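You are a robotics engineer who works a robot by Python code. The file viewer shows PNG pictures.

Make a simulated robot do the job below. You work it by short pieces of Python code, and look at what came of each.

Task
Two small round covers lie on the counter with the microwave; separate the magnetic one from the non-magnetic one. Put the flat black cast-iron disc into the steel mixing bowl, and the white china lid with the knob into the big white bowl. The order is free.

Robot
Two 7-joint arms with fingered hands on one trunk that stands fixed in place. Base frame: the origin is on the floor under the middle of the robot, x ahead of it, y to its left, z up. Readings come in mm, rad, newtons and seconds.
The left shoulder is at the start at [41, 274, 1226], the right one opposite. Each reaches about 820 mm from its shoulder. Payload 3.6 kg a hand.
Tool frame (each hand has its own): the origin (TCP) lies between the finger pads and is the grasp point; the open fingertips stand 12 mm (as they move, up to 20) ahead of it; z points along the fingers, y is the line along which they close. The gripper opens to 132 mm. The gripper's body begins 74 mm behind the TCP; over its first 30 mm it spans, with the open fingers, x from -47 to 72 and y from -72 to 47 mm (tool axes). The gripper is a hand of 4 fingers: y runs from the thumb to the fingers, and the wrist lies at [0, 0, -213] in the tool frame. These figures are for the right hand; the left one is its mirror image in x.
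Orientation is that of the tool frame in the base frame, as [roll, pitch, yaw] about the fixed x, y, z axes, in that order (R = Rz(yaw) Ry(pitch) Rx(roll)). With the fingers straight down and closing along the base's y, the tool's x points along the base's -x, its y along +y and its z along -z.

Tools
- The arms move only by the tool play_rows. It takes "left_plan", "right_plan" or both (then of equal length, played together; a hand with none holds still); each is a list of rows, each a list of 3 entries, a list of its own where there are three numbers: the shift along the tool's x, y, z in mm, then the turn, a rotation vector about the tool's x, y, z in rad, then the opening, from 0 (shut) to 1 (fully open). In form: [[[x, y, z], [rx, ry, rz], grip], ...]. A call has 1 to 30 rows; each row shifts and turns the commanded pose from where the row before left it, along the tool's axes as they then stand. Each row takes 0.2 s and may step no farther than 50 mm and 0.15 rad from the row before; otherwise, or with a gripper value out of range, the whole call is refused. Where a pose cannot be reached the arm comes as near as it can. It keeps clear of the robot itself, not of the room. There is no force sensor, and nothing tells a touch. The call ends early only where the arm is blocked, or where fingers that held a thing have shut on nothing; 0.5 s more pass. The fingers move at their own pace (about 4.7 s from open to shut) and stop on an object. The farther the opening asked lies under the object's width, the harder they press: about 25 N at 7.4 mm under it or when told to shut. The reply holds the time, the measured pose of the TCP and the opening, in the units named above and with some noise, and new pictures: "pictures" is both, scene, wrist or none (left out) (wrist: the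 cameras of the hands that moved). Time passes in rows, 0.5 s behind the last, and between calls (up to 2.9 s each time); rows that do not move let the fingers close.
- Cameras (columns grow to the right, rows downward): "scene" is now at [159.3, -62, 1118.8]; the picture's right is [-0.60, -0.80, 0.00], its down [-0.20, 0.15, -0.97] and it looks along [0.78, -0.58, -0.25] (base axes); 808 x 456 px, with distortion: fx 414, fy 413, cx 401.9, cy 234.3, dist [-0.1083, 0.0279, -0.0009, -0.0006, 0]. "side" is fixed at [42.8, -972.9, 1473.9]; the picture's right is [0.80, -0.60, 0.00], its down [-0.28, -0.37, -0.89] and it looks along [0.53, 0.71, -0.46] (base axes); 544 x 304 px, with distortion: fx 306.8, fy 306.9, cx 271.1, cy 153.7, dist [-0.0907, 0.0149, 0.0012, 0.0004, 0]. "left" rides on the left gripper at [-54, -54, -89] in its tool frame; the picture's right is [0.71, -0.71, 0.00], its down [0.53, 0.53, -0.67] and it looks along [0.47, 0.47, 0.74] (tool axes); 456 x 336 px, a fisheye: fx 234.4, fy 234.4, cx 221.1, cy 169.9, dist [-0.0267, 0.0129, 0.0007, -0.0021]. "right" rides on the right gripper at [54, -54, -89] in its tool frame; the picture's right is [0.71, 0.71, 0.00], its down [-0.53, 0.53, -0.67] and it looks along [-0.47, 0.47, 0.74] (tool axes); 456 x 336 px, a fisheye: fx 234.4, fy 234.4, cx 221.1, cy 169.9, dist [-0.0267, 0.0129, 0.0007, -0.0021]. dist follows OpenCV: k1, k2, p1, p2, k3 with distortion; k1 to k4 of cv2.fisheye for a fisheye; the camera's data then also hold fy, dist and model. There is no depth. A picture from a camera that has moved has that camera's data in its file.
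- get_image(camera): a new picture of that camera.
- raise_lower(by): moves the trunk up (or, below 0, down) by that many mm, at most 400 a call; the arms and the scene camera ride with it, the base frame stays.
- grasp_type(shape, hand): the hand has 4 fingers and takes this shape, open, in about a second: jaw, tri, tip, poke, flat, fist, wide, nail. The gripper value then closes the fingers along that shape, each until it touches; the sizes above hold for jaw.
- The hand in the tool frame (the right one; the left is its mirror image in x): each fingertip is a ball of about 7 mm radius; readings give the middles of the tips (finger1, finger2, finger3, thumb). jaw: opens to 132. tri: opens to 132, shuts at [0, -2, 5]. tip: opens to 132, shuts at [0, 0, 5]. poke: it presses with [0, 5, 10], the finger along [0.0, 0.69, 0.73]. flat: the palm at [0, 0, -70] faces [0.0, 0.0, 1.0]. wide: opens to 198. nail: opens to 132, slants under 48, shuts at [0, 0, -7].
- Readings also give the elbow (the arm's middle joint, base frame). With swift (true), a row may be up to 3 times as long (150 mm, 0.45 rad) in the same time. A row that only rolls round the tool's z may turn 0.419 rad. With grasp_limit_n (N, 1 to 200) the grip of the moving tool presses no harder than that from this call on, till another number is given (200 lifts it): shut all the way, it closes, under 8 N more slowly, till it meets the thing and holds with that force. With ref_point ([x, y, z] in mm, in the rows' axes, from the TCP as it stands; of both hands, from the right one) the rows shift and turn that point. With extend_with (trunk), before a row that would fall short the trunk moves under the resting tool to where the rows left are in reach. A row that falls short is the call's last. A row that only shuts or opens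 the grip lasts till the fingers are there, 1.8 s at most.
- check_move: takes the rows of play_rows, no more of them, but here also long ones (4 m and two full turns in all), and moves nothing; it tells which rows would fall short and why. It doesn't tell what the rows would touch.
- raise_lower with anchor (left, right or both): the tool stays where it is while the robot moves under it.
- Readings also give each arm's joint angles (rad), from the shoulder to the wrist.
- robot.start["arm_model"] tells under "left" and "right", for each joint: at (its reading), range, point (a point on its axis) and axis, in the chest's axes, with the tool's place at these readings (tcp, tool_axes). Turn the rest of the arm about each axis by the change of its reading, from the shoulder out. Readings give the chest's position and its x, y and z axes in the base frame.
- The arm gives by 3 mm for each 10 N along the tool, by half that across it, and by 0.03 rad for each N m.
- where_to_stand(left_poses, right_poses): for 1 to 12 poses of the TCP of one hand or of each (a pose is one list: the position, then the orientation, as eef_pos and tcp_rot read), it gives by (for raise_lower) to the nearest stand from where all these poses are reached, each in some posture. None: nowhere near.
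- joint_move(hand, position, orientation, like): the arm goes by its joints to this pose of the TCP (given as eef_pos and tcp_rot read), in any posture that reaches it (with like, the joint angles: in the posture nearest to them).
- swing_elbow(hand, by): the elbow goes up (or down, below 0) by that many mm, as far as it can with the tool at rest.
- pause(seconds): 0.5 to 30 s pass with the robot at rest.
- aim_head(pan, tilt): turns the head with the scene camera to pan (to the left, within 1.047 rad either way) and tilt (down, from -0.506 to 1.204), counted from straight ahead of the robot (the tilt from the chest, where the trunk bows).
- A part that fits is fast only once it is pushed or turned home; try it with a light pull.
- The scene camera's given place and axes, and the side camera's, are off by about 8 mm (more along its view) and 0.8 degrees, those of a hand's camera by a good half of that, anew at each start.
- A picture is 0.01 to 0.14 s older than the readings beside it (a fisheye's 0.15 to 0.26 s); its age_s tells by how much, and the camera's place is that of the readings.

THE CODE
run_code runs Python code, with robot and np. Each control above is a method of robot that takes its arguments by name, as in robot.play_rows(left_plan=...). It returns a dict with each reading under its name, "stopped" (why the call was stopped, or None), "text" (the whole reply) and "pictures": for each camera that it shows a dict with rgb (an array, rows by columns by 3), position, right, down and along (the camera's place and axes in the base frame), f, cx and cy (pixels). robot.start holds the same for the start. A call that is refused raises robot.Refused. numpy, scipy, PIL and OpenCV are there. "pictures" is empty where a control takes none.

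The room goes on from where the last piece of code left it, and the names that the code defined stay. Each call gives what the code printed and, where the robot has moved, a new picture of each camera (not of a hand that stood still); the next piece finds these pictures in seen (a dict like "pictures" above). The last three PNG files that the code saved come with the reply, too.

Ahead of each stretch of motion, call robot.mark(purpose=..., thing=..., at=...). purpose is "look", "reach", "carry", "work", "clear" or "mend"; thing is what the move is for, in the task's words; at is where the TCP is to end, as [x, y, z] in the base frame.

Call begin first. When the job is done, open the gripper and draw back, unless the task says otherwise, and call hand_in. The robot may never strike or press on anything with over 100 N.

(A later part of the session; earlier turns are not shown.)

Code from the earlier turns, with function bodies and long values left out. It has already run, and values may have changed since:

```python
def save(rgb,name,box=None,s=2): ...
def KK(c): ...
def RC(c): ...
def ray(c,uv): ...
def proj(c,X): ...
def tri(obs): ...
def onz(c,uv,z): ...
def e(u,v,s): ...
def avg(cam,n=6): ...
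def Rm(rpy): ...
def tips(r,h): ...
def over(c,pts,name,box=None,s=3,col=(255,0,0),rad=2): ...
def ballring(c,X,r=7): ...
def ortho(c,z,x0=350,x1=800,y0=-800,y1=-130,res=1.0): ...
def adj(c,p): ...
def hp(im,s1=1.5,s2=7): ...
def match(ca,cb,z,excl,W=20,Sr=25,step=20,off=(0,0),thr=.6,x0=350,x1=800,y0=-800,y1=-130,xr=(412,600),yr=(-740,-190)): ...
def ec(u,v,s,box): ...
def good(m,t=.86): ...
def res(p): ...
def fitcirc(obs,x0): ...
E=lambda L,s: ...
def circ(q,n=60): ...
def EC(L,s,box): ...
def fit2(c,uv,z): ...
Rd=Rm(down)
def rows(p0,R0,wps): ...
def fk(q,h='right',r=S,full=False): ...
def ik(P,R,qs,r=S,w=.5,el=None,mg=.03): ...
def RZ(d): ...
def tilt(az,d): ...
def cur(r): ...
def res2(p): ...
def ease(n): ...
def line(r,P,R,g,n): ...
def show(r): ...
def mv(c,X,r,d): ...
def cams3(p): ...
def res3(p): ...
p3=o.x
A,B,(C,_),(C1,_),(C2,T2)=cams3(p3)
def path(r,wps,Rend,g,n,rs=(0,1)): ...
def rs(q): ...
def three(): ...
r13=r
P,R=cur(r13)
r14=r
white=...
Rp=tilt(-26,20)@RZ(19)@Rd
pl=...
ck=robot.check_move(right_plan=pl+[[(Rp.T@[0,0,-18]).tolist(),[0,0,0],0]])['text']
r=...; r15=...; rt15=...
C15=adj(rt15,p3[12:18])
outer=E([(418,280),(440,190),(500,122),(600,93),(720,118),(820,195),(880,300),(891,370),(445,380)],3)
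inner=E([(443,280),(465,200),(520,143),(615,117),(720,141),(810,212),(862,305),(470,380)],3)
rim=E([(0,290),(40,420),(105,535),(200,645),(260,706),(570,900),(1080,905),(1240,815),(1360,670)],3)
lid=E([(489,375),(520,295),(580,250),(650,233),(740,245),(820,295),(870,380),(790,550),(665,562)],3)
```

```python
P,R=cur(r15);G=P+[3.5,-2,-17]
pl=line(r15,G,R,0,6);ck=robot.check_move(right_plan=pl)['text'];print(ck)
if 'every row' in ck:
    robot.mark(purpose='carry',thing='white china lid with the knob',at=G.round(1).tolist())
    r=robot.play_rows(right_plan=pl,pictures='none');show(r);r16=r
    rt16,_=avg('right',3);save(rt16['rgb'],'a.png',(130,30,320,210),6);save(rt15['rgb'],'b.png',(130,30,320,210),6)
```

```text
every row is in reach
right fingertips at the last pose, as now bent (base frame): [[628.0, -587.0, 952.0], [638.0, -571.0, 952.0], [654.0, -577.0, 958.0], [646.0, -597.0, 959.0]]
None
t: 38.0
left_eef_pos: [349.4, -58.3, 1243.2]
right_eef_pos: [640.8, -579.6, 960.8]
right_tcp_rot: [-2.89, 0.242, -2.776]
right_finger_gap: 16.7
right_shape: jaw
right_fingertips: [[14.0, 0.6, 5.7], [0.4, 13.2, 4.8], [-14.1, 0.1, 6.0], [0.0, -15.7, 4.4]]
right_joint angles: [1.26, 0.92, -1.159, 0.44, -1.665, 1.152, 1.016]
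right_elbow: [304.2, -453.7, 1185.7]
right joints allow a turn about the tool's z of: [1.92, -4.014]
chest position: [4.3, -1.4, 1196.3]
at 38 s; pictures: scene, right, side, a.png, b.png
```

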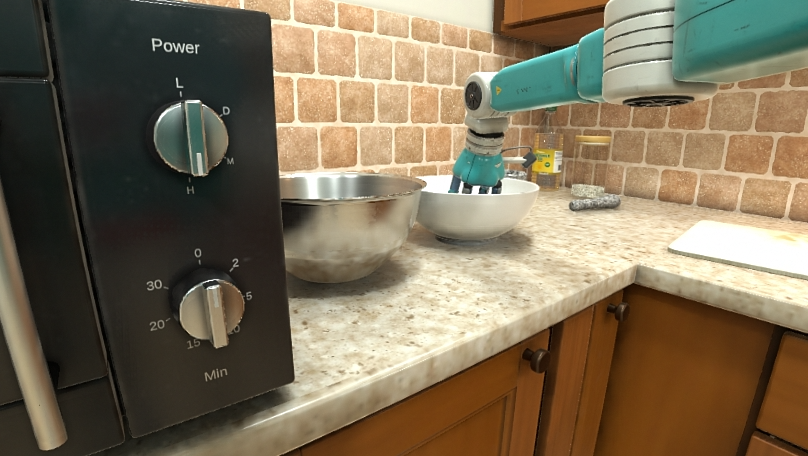

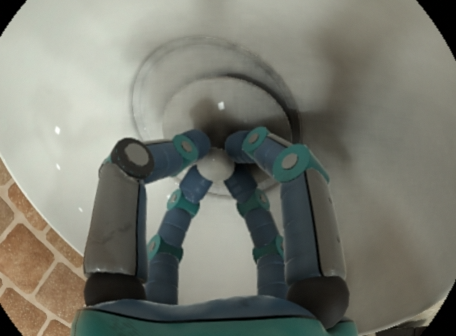

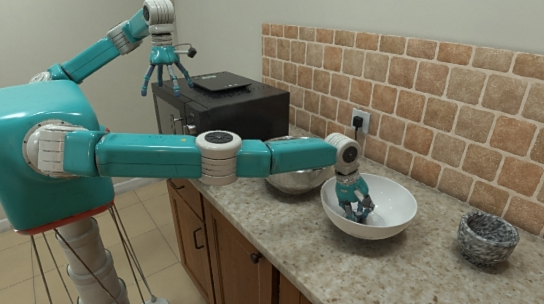

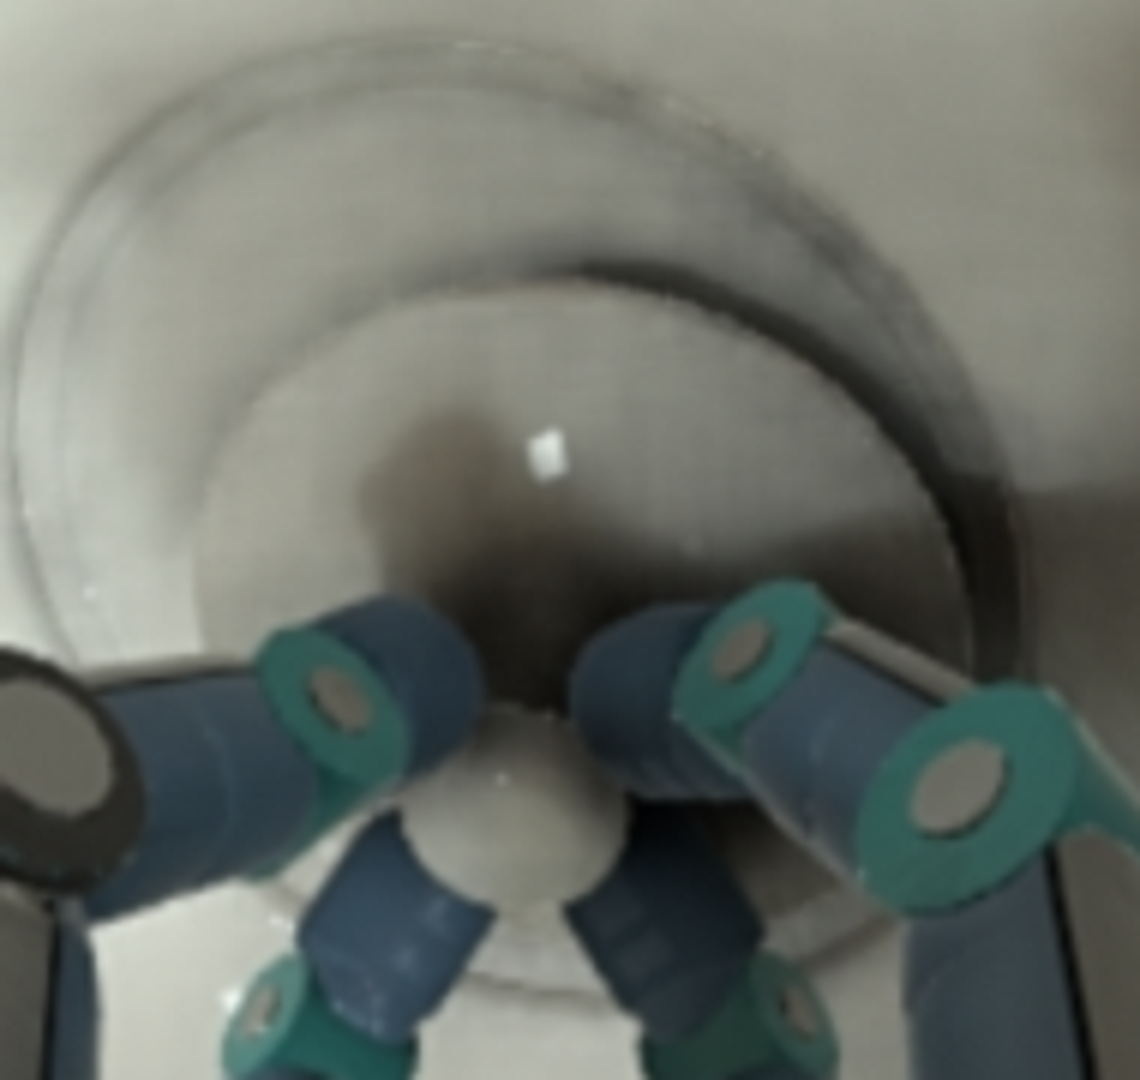

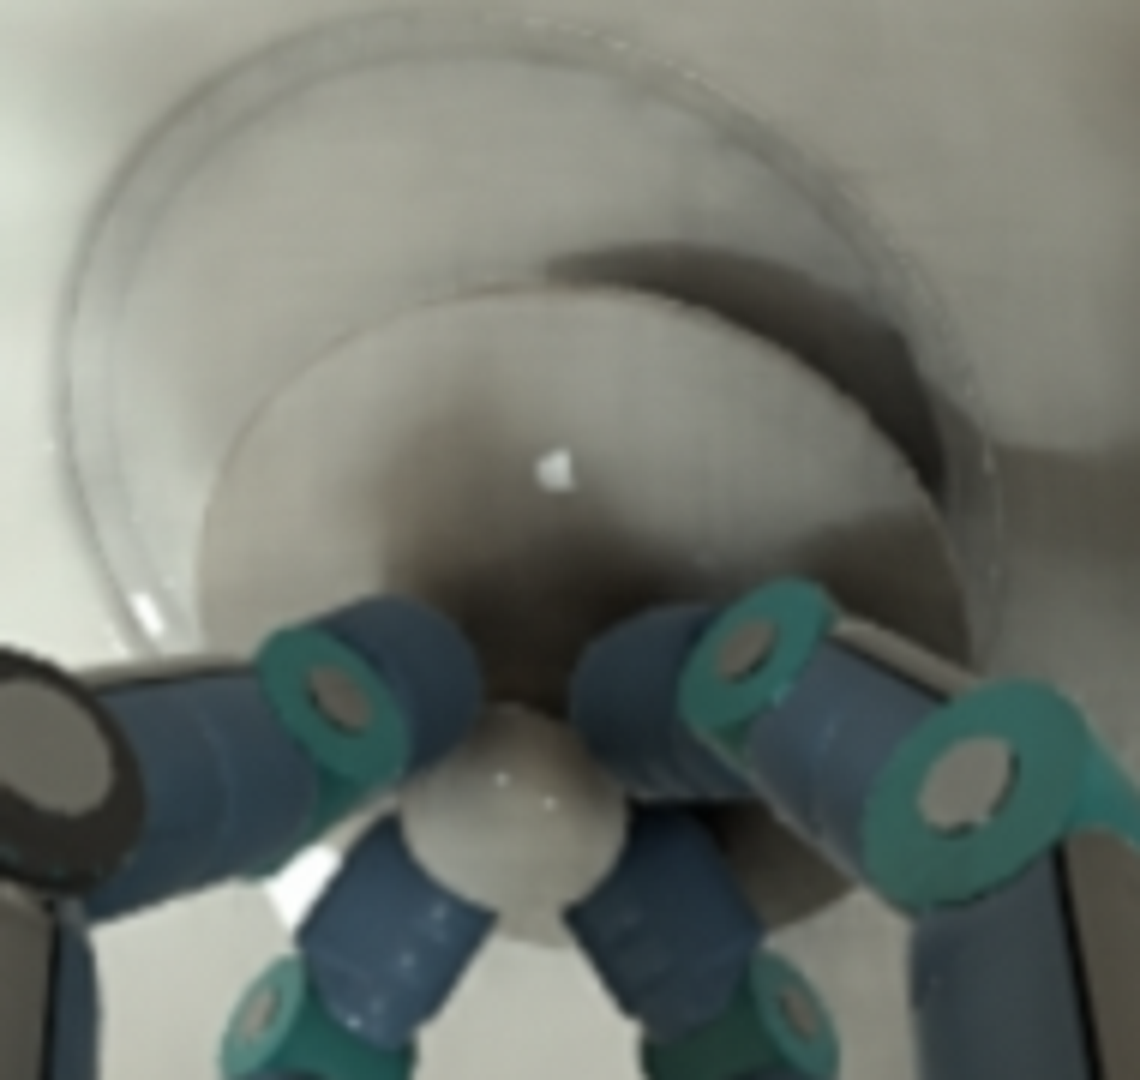

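```python
robot.mark(purpose='clear',thing='white china lid with the knob',at=[641,-580,961])
r=robot.play_rows(right_plan=[[[0,0,0],[0,0,0],38/132]],grasp_limit_n=200,pictures='none');show(r);r17=r
rt17,_=avg('right',3);save(rt17['rgb'],'a.png',(130,30,320,210),6)
```

```text
None
t: 39.1
left_eef_pos: [349.4, -58.2, 1243.2]
right_eef_pos: [640.3, -580.0, 960.6]
right_tcp_rot: [-2.89, 0.242, -2.776]
right_finger_gap: 36.2
right_shape: jaw
right_fingertips: [[26.4, 0.1, 6.5], [-0.6, 24.8, 4.6], [-25.8, 0.0, 5.7], [0.4, -26.1, 5.1]]
right_joint angles: [1.258, 0.923, -1.159, 0.447, -1.665, 1.152, 1.019]
right_elbow: [304.6, -452.0, 1184.3]
right joints allow a turn about the tool's z of: [1.92, -4.014]
chest position: [4.3, -1.3, 1196.3]
at 39 s; pictures: scene, right, side, a.png
```

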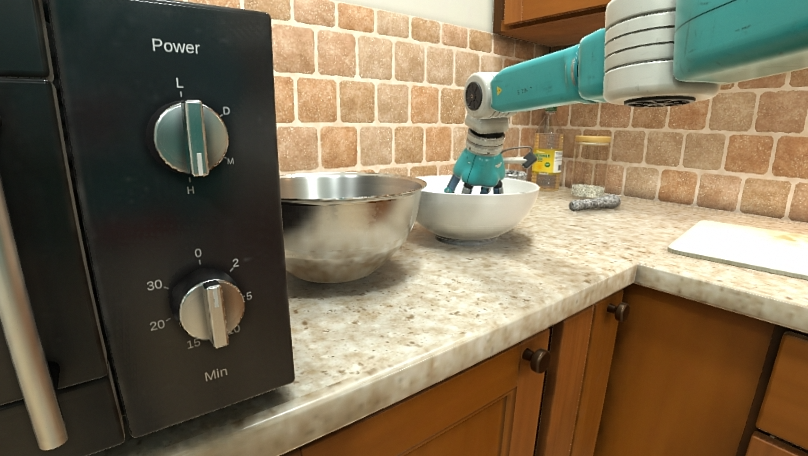

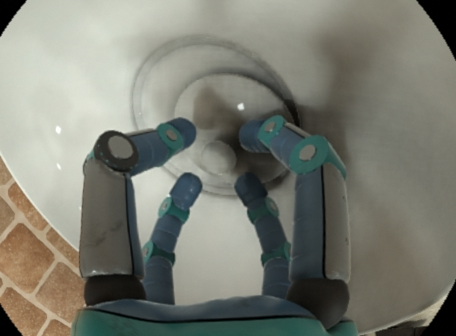

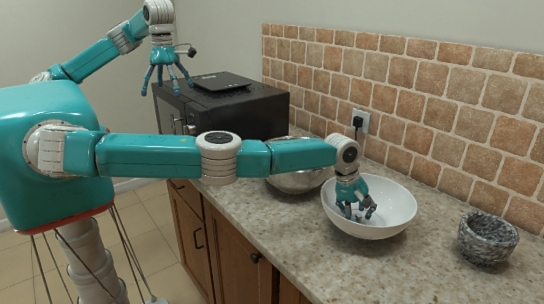

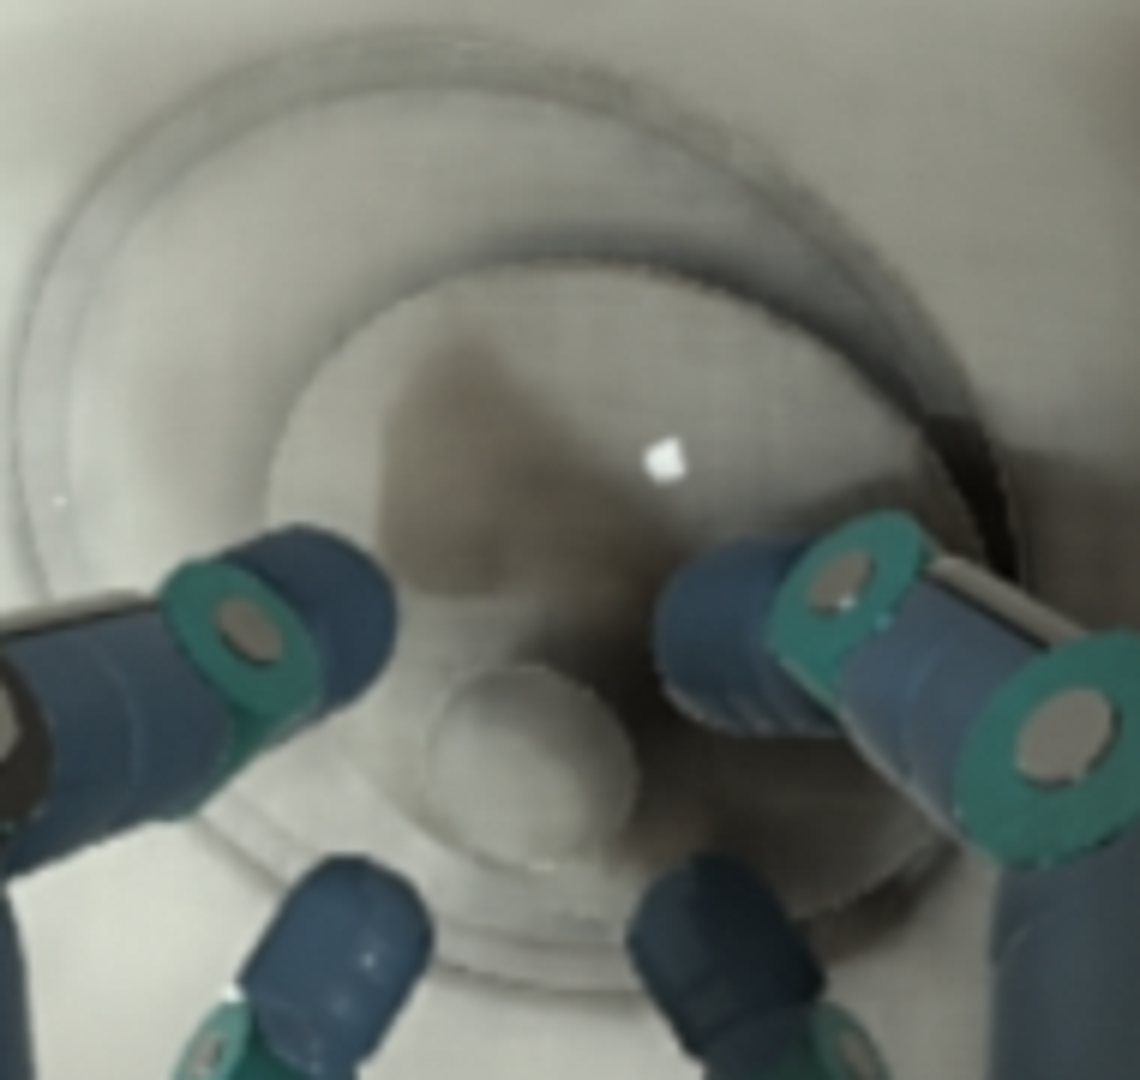

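```python
End=[515,-495,1205]
pl,L=path(r17,[[628,-574,1005],[605,-560,1075],[560,-528,1150],End],Rp,lambda s:38/132 if s<.1 else 1,16)
ck=robot.check_move(right_plan=pl)['text'];print(ck)
if 'every row' in ck:
    robot.mark(purpose='clear',thing='white china lid with the knob',at=End)
    r=robot.play_rows(right_plan=pl,pictures='none');show(r)
    a,_=avg('right',3);b,_=avg('side',3);save(a['rgb'],'a.png',None,3);save(b['rgb'],'b.png',None,3)
```

```text
every row is in reach
right fingertips at the last pose, as now bent (base frame): [[493.0, -505.0, 1192.0], [510.0, -473.0, 1194.0], [541.0, -488.0, 1205.0], [524.0, -521.0, 1206.0]]
None
t: 42.6
left_eef_pos: [349.2, -58.2, 1243.3]
right_eef_pos: [514.4, -496.1, 1205.1]
right_tcp_rot: [-2.886, 0.243, -2.783]
right_finger_gap: 131.8
right_shape: jaw
right_fingertips: [[73.0, -0.3, 4.8], [0.2, 72.8, 4.3], [-72.5, 0.0, 4.5], [-0.2, -71.7, 5.5]]
right_joint angles: [1.56, 1.48, -1.114, 1.468, -1.588, 1.663, 1.581]
right_elbow: [188.5, -540.7, 1307.7]
right joints allow a turn about the tool's z of: [1.396, -4.538]
chest position: [4.6, -0.4, 1195.0]
at 43 s; pictures: scene, right, side, a.png, b.png
```

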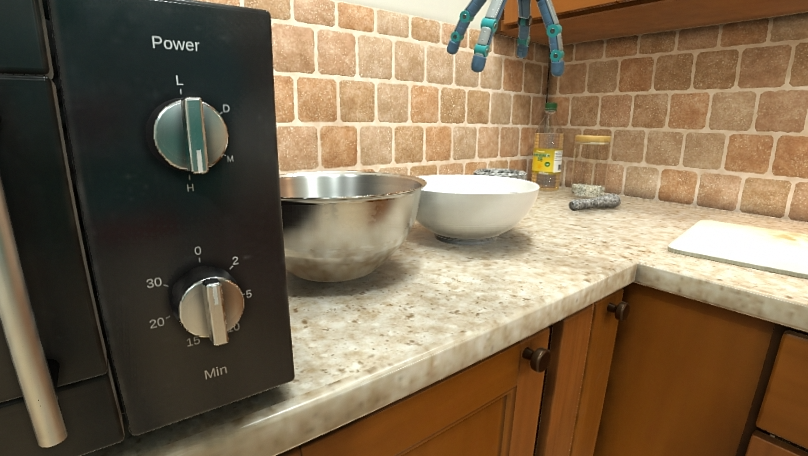

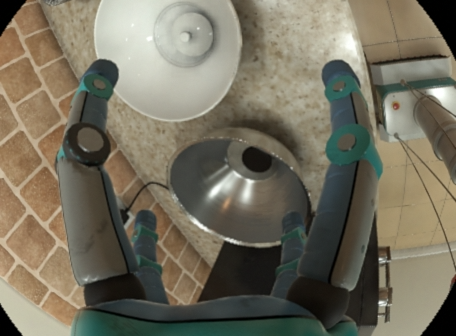

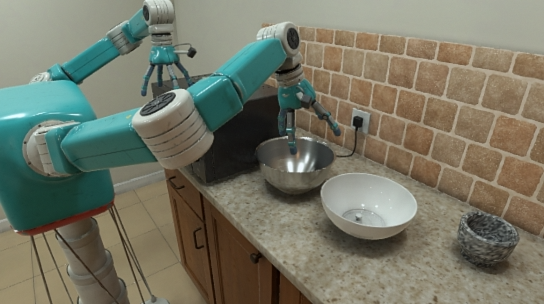

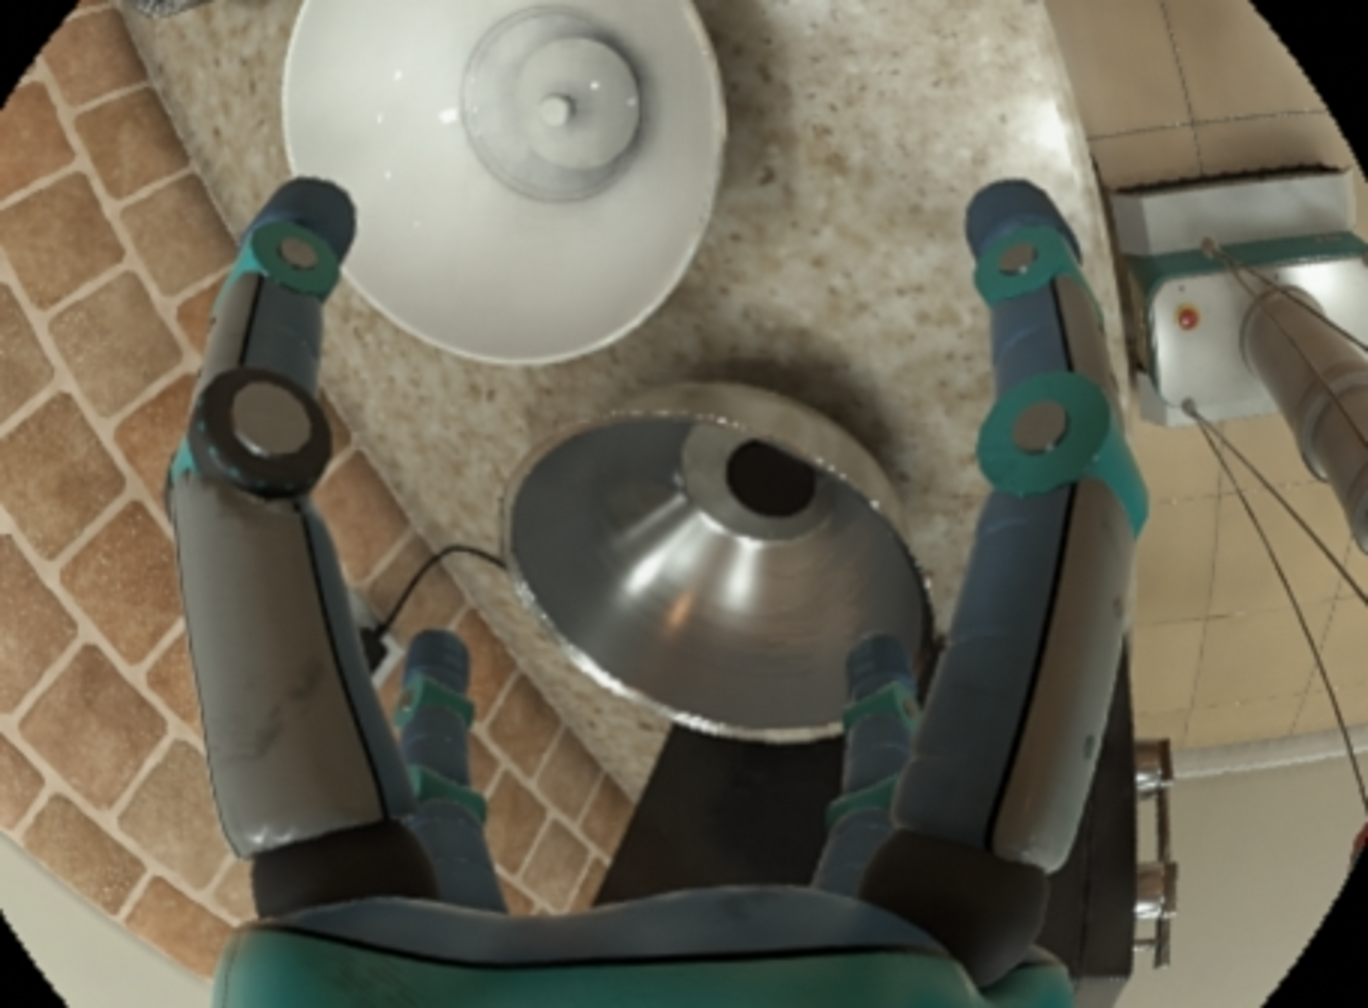

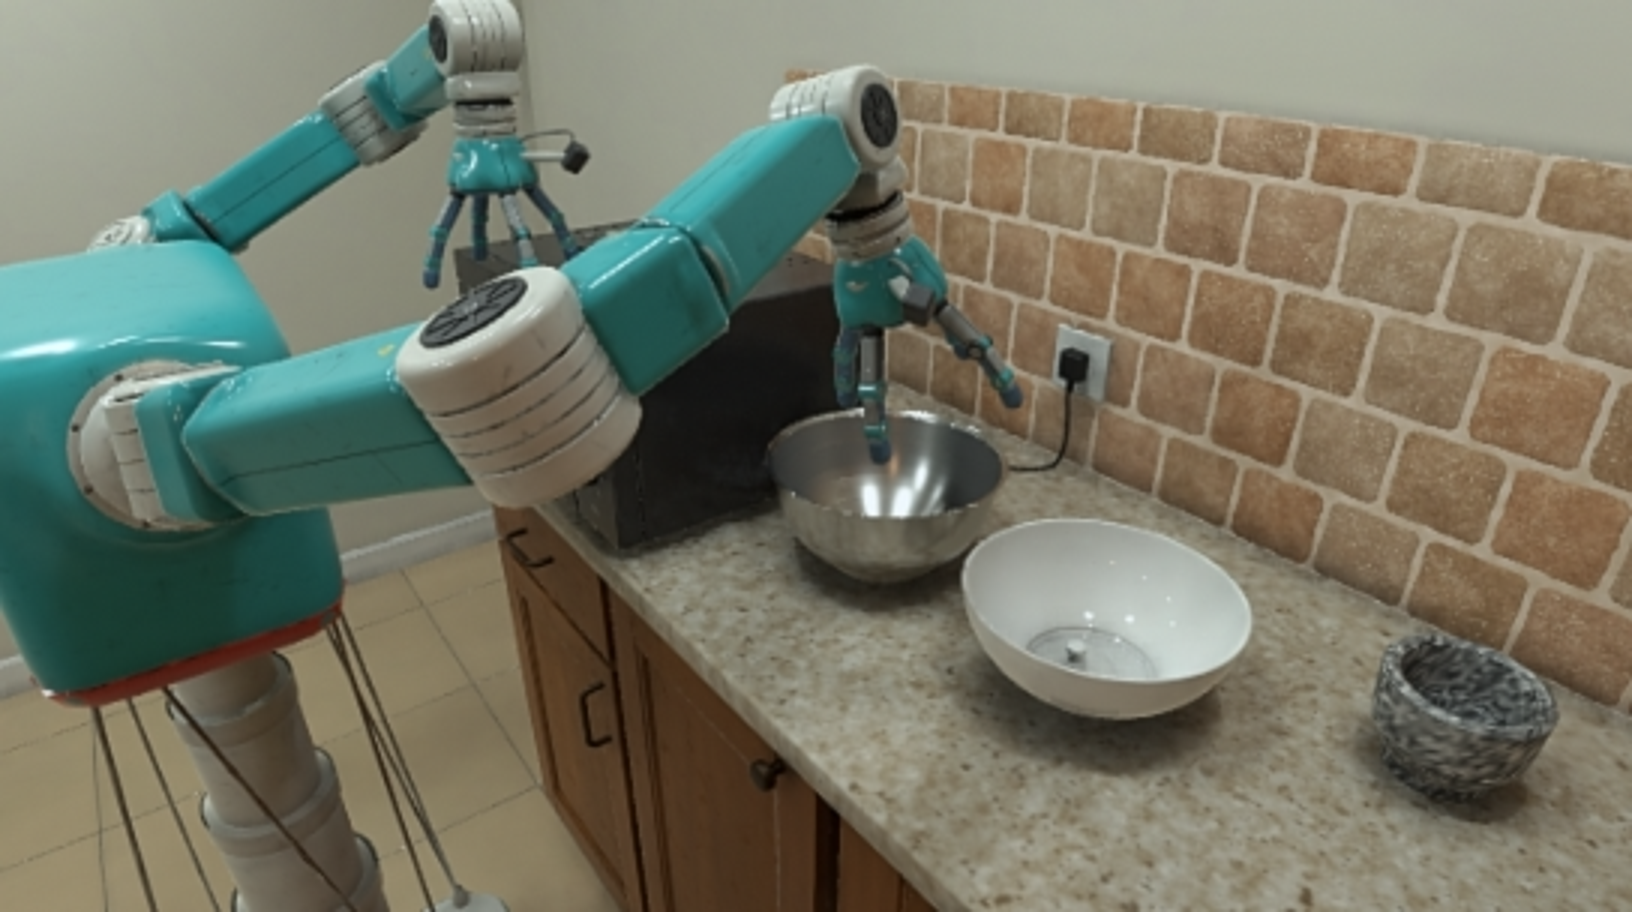

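Request:
hand_in()

```text
Handed in.
```

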